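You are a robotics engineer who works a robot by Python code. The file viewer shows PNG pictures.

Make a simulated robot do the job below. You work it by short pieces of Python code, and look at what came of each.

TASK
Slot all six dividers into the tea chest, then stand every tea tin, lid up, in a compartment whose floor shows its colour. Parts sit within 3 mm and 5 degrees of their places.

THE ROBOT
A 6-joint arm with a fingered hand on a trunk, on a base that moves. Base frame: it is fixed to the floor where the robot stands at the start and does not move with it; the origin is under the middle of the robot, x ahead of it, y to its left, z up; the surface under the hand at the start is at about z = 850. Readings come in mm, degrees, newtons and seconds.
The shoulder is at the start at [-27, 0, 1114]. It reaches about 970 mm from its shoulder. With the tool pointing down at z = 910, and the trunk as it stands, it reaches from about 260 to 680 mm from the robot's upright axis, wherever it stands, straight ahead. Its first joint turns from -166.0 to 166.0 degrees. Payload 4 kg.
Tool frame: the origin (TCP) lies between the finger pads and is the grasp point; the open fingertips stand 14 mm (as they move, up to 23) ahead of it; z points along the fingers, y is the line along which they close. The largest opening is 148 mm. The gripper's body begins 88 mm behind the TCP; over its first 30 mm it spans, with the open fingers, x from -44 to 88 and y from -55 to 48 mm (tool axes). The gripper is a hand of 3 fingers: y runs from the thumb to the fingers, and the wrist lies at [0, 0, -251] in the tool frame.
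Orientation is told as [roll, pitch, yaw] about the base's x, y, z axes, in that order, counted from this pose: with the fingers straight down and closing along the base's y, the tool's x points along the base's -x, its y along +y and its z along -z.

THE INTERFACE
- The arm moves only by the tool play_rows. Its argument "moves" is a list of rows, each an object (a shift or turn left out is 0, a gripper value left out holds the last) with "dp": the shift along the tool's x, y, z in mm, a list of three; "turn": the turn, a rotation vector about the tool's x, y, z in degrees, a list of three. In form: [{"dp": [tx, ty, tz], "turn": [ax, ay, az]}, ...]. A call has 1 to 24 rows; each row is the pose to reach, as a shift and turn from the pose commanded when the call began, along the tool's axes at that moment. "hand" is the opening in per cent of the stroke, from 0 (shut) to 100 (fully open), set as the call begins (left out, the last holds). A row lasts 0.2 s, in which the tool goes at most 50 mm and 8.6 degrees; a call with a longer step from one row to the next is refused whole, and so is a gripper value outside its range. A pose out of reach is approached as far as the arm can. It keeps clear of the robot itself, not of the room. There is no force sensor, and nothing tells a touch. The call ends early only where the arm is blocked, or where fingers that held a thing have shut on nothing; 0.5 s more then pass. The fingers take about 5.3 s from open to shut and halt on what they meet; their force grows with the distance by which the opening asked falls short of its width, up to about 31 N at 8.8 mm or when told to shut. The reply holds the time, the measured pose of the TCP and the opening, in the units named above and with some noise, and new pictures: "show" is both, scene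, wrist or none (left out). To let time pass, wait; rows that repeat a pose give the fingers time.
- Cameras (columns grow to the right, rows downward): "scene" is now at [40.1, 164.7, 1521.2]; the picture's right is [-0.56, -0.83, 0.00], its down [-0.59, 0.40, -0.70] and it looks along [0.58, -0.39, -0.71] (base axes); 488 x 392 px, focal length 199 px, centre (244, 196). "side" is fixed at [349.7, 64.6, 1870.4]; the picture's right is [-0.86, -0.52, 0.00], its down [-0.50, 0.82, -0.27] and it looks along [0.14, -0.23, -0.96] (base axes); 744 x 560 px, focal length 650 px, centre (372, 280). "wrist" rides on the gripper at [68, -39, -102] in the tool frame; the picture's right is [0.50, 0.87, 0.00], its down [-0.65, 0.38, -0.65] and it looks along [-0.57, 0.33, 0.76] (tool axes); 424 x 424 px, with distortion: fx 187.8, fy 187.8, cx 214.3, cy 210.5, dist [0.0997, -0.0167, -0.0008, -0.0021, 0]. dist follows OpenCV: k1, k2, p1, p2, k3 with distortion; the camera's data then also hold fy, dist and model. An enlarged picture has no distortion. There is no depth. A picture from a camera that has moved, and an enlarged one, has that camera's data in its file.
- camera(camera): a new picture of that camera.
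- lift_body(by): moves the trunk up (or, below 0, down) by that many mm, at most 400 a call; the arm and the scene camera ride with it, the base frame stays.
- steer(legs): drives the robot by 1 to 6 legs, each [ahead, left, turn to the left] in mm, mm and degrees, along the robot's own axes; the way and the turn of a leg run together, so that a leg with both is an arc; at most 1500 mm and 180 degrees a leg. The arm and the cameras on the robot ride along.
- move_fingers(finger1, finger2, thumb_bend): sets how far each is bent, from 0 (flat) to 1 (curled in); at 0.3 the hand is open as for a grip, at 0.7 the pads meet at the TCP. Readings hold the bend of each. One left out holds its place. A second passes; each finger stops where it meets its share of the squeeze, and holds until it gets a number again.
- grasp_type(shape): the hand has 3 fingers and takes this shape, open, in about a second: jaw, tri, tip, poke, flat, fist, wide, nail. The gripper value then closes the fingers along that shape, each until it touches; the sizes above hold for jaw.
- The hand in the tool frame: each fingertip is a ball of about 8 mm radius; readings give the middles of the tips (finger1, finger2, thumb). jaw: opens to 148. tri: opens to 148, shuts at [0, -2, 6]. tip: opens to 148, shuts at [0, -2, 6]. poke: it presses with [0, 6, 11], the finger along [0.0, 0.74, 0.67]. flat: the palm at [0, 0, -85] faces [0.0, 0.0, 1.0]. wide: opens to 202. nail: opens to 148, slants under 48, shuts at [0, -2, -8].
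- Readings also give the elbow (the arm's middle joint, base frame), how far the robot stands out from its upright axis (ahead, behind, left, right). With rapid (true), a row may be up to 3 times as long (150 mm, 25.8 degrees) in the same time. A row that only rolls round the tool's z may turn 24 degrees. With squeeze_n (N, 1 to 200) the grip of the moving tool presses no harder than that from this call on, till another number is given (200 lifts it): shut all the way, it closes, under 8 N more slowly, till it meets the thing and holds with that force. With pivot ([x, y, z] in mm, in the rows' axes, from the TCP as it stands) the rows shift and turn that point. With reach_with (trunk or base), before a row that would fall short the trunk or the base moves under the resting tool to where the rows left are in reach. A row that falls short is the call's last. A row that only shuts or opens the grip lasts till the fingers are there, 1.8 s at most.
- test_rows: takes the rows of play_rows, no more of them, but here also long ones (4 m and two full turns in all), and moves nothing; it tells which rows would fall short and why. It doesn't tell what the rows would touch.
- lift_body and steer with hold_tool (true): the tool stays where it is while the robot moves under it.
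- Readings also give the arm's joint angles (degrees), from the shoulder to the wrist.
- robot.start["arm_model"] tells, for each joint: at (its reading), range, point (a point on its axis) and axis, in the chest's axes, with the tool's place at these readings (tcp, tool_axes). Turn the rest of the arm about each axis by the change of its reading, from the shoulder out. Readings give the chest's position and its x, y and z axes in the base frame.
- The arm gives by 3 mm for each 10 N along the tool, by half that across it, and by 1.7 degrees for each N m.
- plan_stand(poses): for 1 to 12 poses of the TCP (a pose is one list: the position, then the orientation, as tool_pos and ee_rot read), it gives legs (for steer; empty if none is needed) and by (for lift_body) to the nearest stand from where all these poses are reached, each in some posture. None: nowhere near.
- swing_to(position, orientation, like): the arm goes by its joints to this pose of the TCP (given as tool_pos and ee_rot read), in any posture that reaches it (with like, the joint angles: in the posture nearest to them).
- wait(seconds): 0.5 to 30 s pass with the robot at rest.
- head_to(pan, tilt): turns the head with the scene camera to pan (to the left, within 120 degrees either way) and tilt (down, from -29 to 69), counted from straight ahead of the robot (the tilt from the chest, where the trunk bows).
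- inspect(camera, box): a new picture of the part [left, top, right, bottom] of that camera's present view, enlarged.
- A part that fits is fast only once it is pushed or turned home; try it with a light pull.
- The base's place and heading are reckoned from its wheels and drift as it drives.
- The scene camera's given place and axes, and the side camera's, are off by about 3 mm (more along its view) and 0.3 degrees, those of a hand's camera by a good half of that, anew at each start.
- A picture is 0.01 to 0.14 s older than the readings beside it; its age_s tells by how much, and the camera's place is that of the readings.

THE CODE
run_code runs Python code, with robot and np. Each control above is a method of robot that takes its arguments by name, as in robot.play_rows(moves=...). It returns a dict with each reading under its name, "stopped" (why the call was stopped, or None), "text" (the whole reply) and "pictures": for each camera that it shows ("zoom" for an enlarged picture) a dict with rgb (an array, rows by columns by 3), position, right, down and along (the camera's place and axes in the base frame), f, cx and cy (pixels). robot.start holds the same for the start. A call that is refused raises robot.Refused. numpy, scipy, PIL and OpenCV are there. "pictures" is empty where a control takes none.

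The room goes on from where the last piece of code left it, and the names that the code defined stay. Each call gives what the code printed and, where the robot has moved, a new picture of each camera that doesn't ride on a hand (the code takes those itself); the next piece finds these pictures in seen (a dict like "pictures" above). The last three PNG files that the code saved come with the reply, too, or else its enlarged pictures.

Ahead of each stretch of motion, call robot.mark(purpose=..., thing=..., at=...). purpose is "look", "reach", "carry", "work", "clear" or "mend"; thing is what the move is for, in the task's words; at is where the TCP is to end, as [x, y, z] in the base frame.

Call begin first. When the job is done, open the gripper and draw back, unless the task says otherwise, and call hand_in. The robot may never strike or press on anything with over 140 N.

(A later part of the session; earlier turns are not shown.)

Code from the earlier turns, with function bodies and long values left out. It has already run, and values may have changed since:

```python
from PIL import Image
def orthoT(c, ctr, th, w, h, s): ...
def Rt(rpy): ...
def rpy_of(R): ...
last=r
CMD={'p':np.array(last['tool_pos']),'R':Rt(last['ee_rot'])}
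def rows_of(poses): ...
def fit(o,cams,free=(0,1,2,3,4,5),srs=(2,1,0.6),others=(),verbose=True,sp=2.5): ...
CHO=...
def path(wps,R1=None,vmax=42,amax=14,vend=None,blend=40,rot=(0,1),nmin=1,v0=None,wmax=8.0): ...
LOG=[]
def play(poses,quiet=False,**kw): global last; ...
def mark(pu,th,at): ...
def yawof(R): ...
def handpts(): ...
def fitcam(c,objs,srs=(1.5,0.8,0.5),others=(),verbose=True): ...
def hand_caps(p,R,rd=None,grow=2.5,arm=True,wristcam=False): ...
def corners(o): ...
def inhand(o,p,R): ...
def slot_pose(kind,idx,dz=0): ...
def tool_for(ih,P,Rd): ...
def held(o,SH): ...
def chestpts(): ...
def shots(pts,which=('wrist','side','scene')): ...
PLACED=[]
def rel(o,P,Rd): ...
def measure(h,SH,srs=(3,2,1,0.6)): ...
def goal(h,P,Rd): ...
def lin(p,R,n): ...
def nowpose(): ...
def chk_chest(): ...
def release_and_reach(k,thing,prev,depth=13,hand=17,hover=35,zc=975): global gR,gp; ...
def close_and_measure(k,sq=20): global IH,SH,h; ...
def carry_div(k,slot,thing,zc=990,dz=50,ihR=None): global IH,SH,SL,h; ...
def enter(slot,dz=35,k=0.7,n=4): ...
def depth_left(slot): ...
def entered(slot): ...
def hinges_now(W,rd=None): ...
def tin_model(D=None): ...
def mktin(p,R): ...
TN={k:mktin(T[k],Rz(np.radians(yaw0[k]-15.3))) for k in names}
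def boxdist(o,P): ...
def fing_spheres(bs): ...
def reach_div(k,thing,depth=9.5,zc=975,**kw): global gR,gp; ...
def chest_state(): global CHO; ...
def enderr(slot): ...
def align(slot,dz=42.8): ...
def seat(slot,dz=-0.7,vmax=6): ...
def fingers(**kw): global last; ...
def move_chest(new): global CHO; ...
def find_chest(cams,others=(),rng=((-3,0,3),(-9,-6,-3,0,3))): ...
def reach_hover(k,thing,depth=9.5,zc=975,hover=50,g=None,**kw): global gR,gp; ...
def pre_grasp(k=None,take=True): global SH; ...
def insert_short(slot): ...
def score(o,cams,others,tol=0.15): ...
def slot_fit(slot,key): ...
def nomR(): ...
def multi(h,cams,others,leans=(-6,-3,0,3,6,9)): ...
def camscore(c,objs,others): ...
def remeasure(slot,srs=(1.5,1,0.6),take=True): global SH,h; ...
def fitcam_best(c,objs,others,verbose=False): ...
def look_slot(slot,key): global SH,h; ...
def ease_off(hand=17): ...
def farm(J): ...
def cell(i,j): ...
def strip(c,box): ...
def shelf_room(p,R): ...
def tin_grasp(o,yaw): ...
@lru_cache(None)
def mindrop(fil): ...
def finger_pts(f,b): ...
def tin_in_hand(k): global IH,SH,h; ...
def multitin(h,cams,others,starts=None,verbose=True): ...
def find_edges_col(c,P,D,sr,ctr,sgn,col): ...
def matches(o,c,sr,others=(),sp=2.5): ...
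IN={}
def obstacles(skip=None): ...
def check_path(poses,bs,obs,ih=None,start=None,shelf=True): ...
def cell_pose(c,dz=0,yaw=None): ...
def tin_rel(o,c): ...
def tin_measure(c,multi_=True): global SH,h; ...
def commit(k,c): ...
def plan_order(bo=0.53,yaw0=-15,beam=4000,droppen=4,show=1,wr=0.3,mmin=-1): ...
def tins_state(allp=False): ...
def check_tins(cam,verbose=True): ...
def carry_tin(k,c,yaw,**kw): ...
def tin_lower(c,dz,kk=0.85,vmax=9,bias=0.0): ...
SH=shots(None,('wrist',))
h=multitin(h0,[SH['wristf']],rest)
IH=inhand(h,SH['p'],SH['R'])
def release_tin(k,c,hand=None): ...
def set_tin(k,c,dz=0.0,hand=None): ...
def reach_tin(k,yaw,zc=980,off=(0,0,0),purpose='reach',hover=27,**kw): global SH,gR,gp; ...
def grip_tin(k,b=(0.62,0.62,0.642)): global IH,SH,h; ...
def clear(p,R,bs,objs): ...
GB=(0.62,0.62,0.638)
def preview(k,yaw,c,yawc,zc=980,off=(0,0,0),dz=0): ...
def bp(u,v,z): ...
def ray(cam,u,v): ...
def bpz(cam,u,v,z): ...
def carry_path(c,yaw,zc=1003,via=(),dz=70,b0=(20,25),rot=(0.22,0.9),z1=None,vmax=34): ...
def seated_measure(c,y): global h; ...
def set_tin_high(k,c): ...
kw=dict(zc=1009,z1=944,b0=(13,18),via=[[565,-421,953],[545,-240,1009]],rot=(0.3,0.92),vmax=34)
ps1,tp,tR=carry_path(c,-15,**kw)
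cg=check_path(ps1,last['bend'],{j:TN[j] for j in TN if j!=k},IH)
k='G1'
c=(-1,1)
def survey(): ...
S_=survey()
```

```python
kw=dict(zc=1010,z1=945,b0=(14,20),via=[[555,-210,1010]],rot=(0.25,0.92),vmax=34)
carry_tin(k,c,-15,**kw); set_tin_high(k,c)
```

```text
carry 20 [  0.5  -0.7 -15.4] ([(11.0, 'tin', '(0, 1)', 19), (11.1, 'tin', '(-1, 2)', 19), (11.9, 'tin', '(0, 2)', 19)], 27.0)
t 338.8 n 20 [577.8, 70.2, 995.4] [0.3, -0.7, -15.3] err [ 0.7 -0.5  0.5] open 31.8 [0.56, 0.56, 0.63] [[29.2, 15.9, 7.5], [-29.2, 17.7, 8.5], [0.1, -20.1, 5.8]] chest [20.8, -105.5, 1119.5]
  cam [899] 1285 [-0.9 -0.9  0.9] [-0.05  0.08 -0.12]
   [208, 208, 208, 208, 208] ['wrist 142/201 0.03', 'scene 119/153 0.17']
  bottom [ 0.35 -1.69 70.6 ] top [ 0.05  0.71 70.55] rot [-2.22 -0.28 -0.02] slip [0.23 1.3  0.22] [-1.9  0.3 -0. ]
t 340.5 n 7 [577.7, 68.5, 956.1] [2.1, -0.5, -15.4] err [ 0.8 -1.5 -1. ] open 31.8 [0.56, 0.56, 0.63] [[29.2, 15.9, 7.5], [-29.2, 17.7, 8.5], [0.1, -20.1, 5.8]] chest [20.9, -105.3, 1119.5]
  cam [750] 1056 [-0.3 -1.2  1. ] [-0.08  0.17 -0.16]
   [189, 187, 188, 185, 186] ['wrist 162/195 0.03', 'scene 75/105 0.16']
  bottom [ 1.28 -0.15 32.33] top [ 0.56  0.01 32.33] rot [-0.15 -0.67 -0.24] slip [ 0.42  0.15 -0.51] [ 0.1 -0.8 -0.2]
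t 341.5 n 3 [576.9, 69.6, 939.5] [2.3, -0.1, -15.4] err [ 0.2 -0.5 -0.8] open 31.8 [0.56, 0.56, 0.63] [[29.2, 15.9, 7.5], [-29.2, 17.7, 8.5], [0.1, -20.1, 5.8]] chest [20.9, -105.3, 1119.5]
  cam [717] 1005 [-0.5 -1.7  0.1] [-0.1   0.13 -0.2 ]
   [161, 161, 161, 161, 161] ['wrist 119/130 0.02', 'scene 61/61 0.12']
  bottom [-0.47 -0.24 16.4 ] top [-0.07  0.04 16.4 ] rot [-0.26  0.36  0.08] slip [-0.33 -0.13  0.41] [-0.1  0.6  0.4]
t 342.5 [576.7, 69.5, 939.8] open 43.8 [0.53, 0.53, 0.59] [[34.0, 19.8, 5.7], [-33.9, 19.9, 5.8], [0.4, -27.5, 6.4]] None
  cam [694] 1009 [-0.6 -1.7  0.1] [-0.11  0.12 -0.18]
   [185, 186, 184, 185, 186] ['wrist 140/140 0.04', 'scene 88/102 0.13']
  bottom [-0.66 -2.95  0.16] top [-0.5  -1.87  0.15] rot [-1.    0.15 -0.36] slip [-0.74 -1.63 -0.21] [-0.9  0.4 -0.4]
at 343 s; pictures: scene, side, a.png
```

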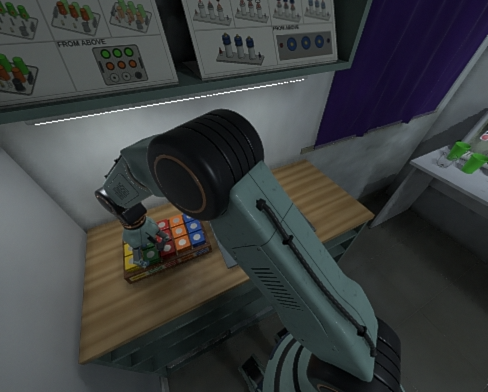

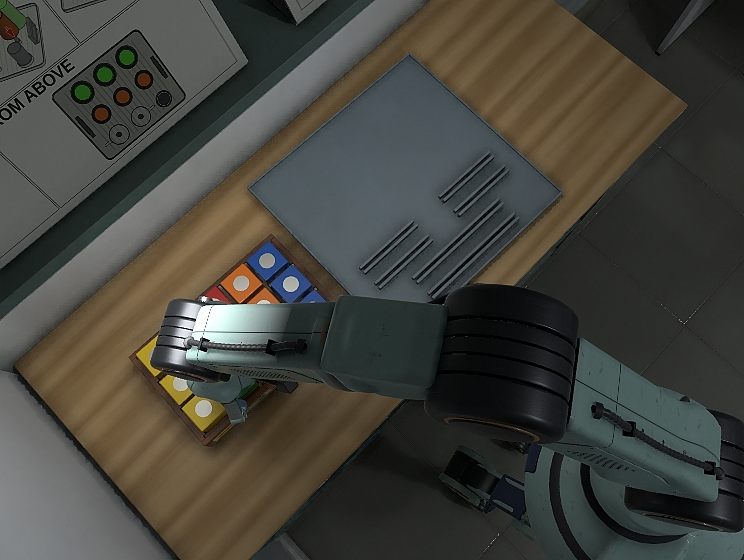

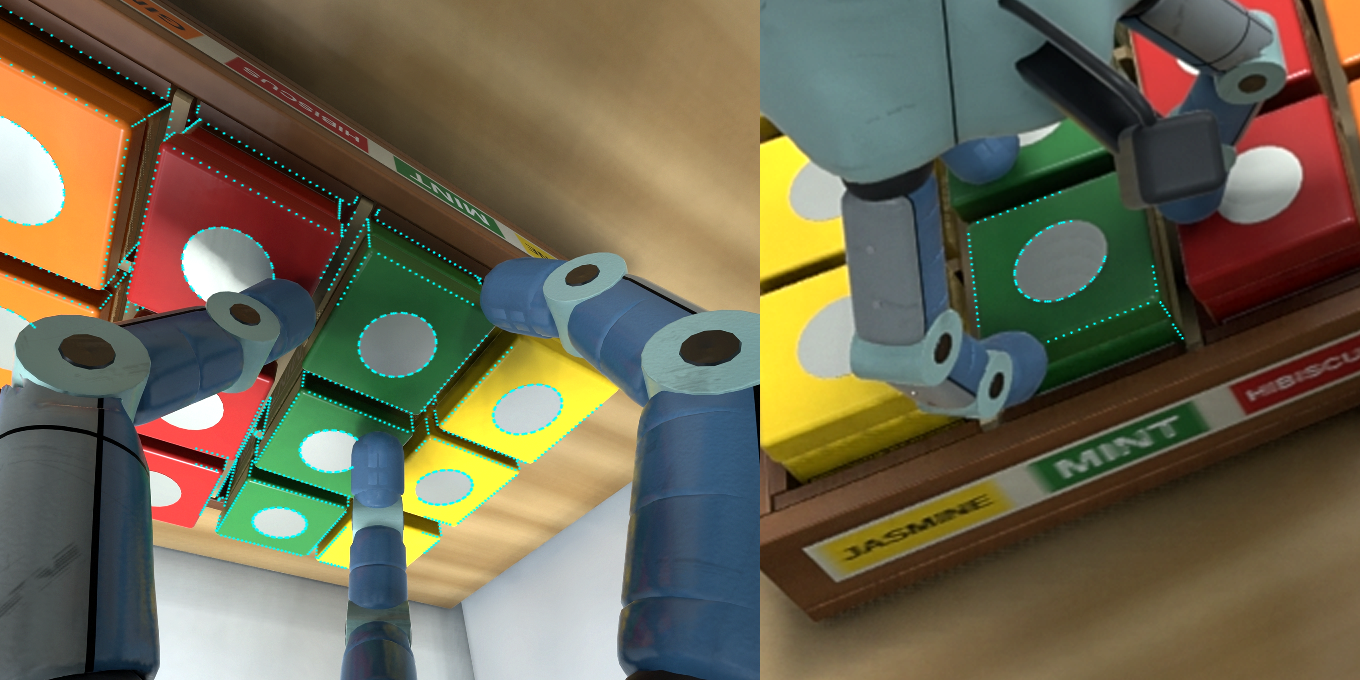

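```python
P,Rd=cell_pose(c,0,yawof(h['R'])); objs=[CHO]+PLACED+[o for cc,o in IN.items() if cc!=c]
for cams in([SH['wristf']],[SH['scenef']]):
    o=fit(dict(h,R=Rd),cams,free=(0,1,5),others=objs,srs=(3,2,1.2,0.7),verbose=False); print([x.round(2) for x in tin_rel(o,c)],o['info'])
IN[c]=dict(IN[c],R=Rd)
for b_ in np.arange(0.3,0.61,0.05): print(round(b_,2),finger_pts('f1',b_)[3].round(1),finger_pts('th',b_)[3].round(1))
print(sorted({(l['shape'],round(l['opening']/10)*10,round(max(f[2] for f in l['fingertips']))) for l in LOG if l['shape']!='fingers'}))
p0=CMD['p'].copy(); pe=np.array([470,-290,1030.]); ps=path([[p0[0],p0[1],1000],pe],Rt([0,0,-15]),blend=[(30,50)],rot=(0.2,0.9),vmax=36,amax=8)
print(len(ps),check_path(ps,last['bend'],obstacles()),robot.test_rows(moves=rows_of(ps))['text'])
```

```text
[array([-0.5 , -1.84,  0.15]), array([-0.5 , -1.84,  0.15]), array([0. , 0. , 0.3])] ['wrist 140/140 0.05']
[array([-0.43, -2.03,  0.15]), array([-0.43, -2.03,  0.15]), array([ 0.  ,  0.  , -0.58])] ['scene 85/102 0.10']
0.3 [71. 41.  6.] [ -0. -82.   6.]
0.35 [63.  36.4  6. ] [ -0.  -72.8   6. ]
0.4 [55.  31.7  6. ] [ -0.  -63.5   6. ]
0.45 [47.  27.1  6. ] [ -0.  -54.3   6. ]
0.5 [39.  22.5  6. ] [ -0. -45.   6.]
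0.55 [31.  17.9  6. ] [ -0.  -35.8   6. ]
0.6 [22.9 13.3  6. ] [ -0.  -26.5   6. ]
[('jaw', 0, 5), ('jaw', 0, 6), ('jaw', 0, 7), ('jaw', 10, 5), ('jaw', 20, 6), ('jaw', 20, 7), ('jaw', 30, 5), ('jaw', 30, 6), ('jaw', 40, 5), ('jaw', 40, 6), ('jaw', 40, 7), ('jaw', 60, 6), ('jaw', 60, 7)]
17 ([(3.2, 'finger', '(-1, 0)', 0), (5.4, 'finger', '(0, 1)', 0), (8.0, 'finger', '(-1, 1)', 0)], 62.0) every row is in reach
fingertips at the last pose, as now bent (base frame): [[443.0, -263.0, 1023.0], [509.0, -280.0, 1024.0], [463.0, -318.0, 1024.0]]
at 343 s; pictures: scene, side
```

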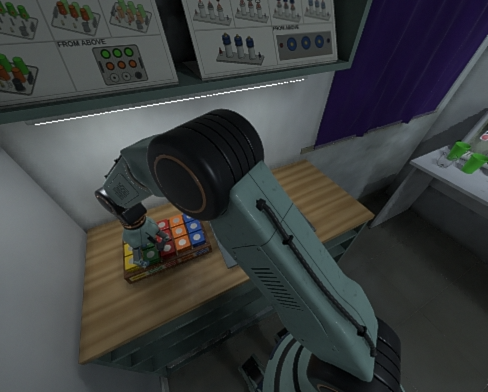

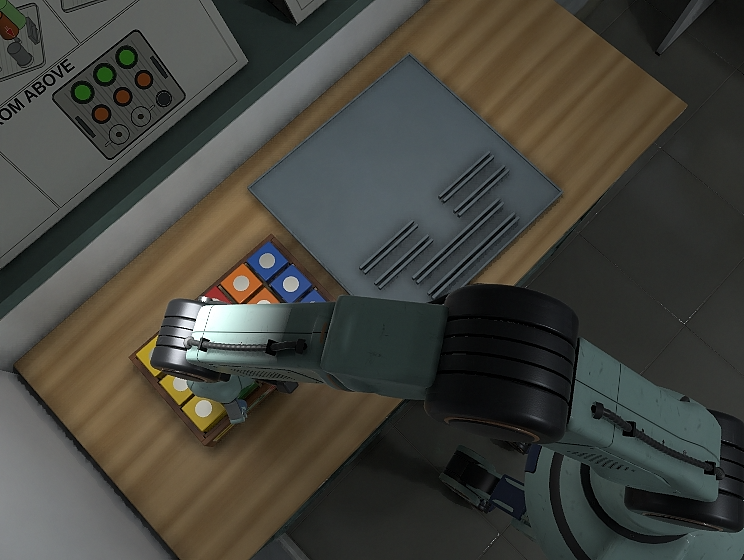

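```python
mark('clear','tea chest',pe); play(ps,hand=100)
S_=survey()
Image.fromarray(orthoT(S_['side'],cell(0,0),np.radians(yawof(CHO['R'])),340,240,4)).save('a.png')
sc=S_['scene']['rgb']; Image.fromarray(np.clip(sc*1.6,0,255).astype(np.uint8)).resize((sc.shape[1]*2,sc.shape[0]*2),Image.LANCZOS).save('b.png')
```

```text
t 346.3 n 17 [470.7, -291.6, 1030.0] [0.2, -0.1, -14.7] err [ 0.7 -1.6  0. ] open 148.1 [0.3, 0.3, 0.3] [[70.7, 41.6, 5.5], [-71.0, 41.2, 6.2], [0.2, -83.0, 6.4]] chest [20.8, -105.4, 1119.5]
(1, 2) side [ 1.3 -0.2] 1.3 0.1 | earlier [ 1.3 -0.2 -0.2] [ 0.3 -0.4  0.1] ['side 173/193 0.06']
(1, 1) side [0.2 1.8] 1.8 0.2 | earlier [ 0.3  1.8 -0.3] [-0.1  0.2 -0.2] ['side 161/216 0.06']
(1, 0) side [ 0.7 -0.7] 1.0 0.1 | earlier [ 0.8 -0.6 -0.3] [ 0.1  0.2 -0.4] ['side 133/205 0.01']
(1, -1) side [-1.1 -0.7] 1.3 0.7 | earlier [-1.2 -0.9  0.1] [-0.1  0.5 -0.1] ['side 173/188 0.06']
(1, -2) side [-1.2  0.6] 1.4 -0.4 | earlier [-1.3  0.6  0. ] [-0.2  0.2 -0. ] ['side 162/178 0.04']
(0, 2) side [-1.5 -0. ] 1.5 -0.0 | earlier [-1.4 -0.1 -0.4] [-0.4  0.9  0.2] ['side 167/177 0.07']
(0, 1) side [0.2 1.7] 1.8 -0.8 | earlier [ 0.2  1.6 -0.5] [-0.2  0.4 -1. ] ['side 159/218 0.10']
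(0, 0) side [1.1 0.7] 1.3 2.5 | earlier [ 0.9  0.6 -0.4] [-0.3  1.3  1.7] ['side 176/213 0.10']
(0, -1) side [ 0.1 -0.2] 0.2 2.0 | earlier [ 0.1 -0.3 -0.1] [-0.   0.3  0. ] ['side 170/203 0.05']
(0, -2) side [-0.6 -1. ] 1.2 0.3 | earlier [-0.9 -1.1  0.4] [-0.4  0.2  0.6] ['side 159/223 0.07']
(-1, 2) side [1.  0.2] 1.0 0.5 | earlier [ 1.2  0.3 -0.2] [-0.2 -0.1  0.2] ['side 166/195 0.06']
(-1, 1) side [-0.5 -1.8] 1.9 0.1 | earlier [-0.5 -1.9  0.1] [0. 0. 0.] ['side 152/167 0.05']
(-1, 0) side [ 0.6 -1.8] 1.9 0.3 | earlier [ 0.6 -1.7  0. ] [-0.2 -0.1 -0.1] ['side 205/210 0.10']
(-1, -1) side [ 1.1 -0.6] 1.2 1.9 | earlier [ 1.1 -0.6  0.2] [0.1 0.2 0.1] ['side 148/221 0.03']
(-1, -2) side [0.4 1.2] 1.2 -0.4 | earlier [0.1 1.2 0.5] [-0.2  0.5 -0.2] ['side 162/179 0.10']
at 346 s; pictures: scene, side, a.png, b.png
```

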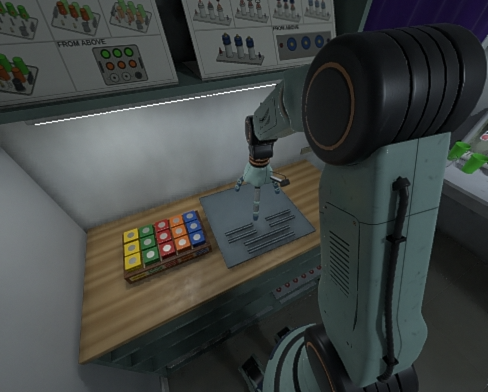

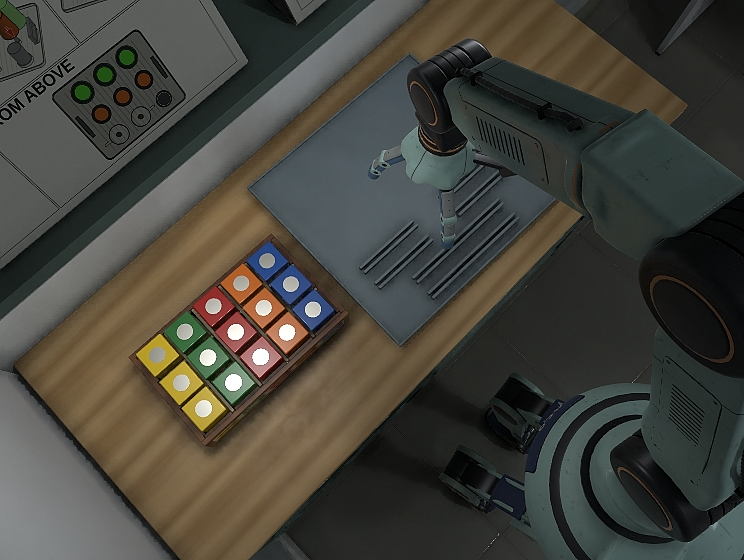

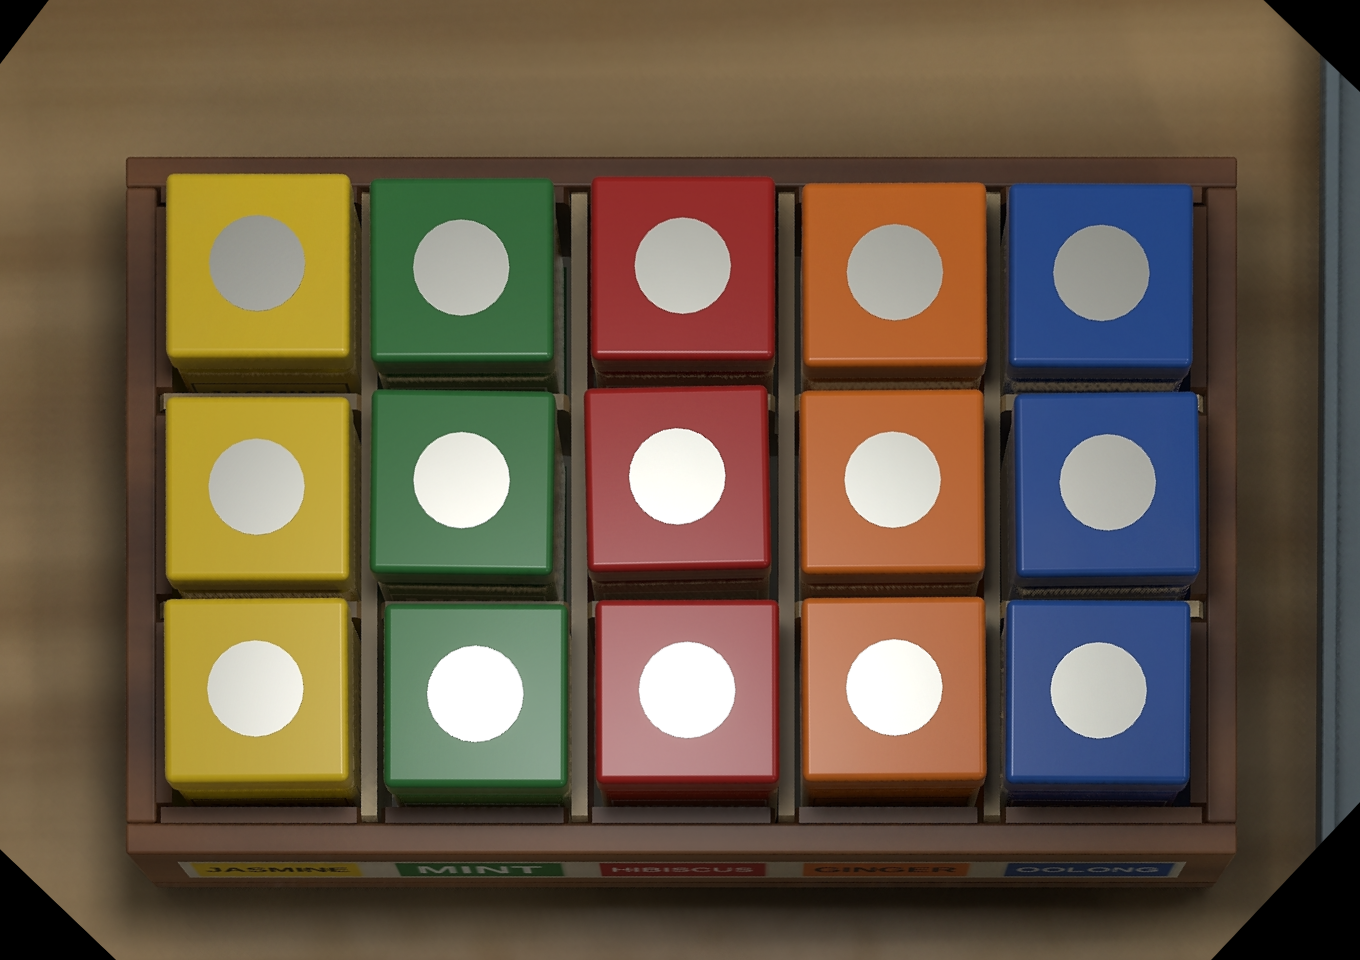

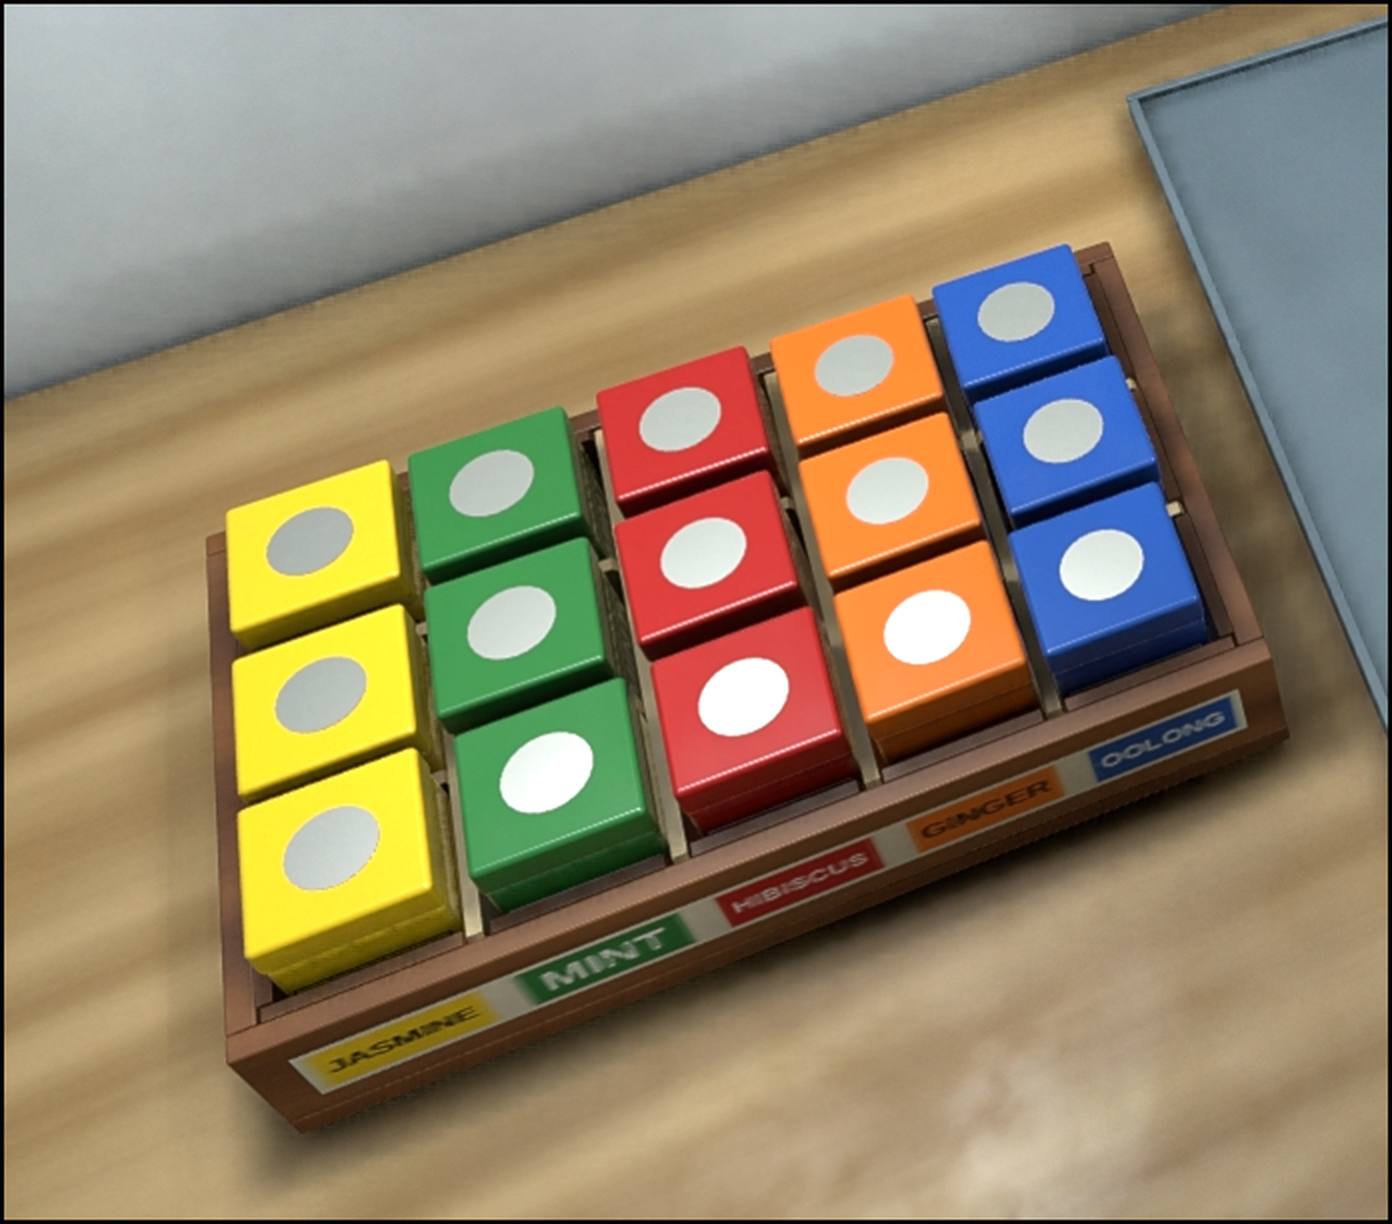

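Request:
hand_in()

```text
Handed in.
```

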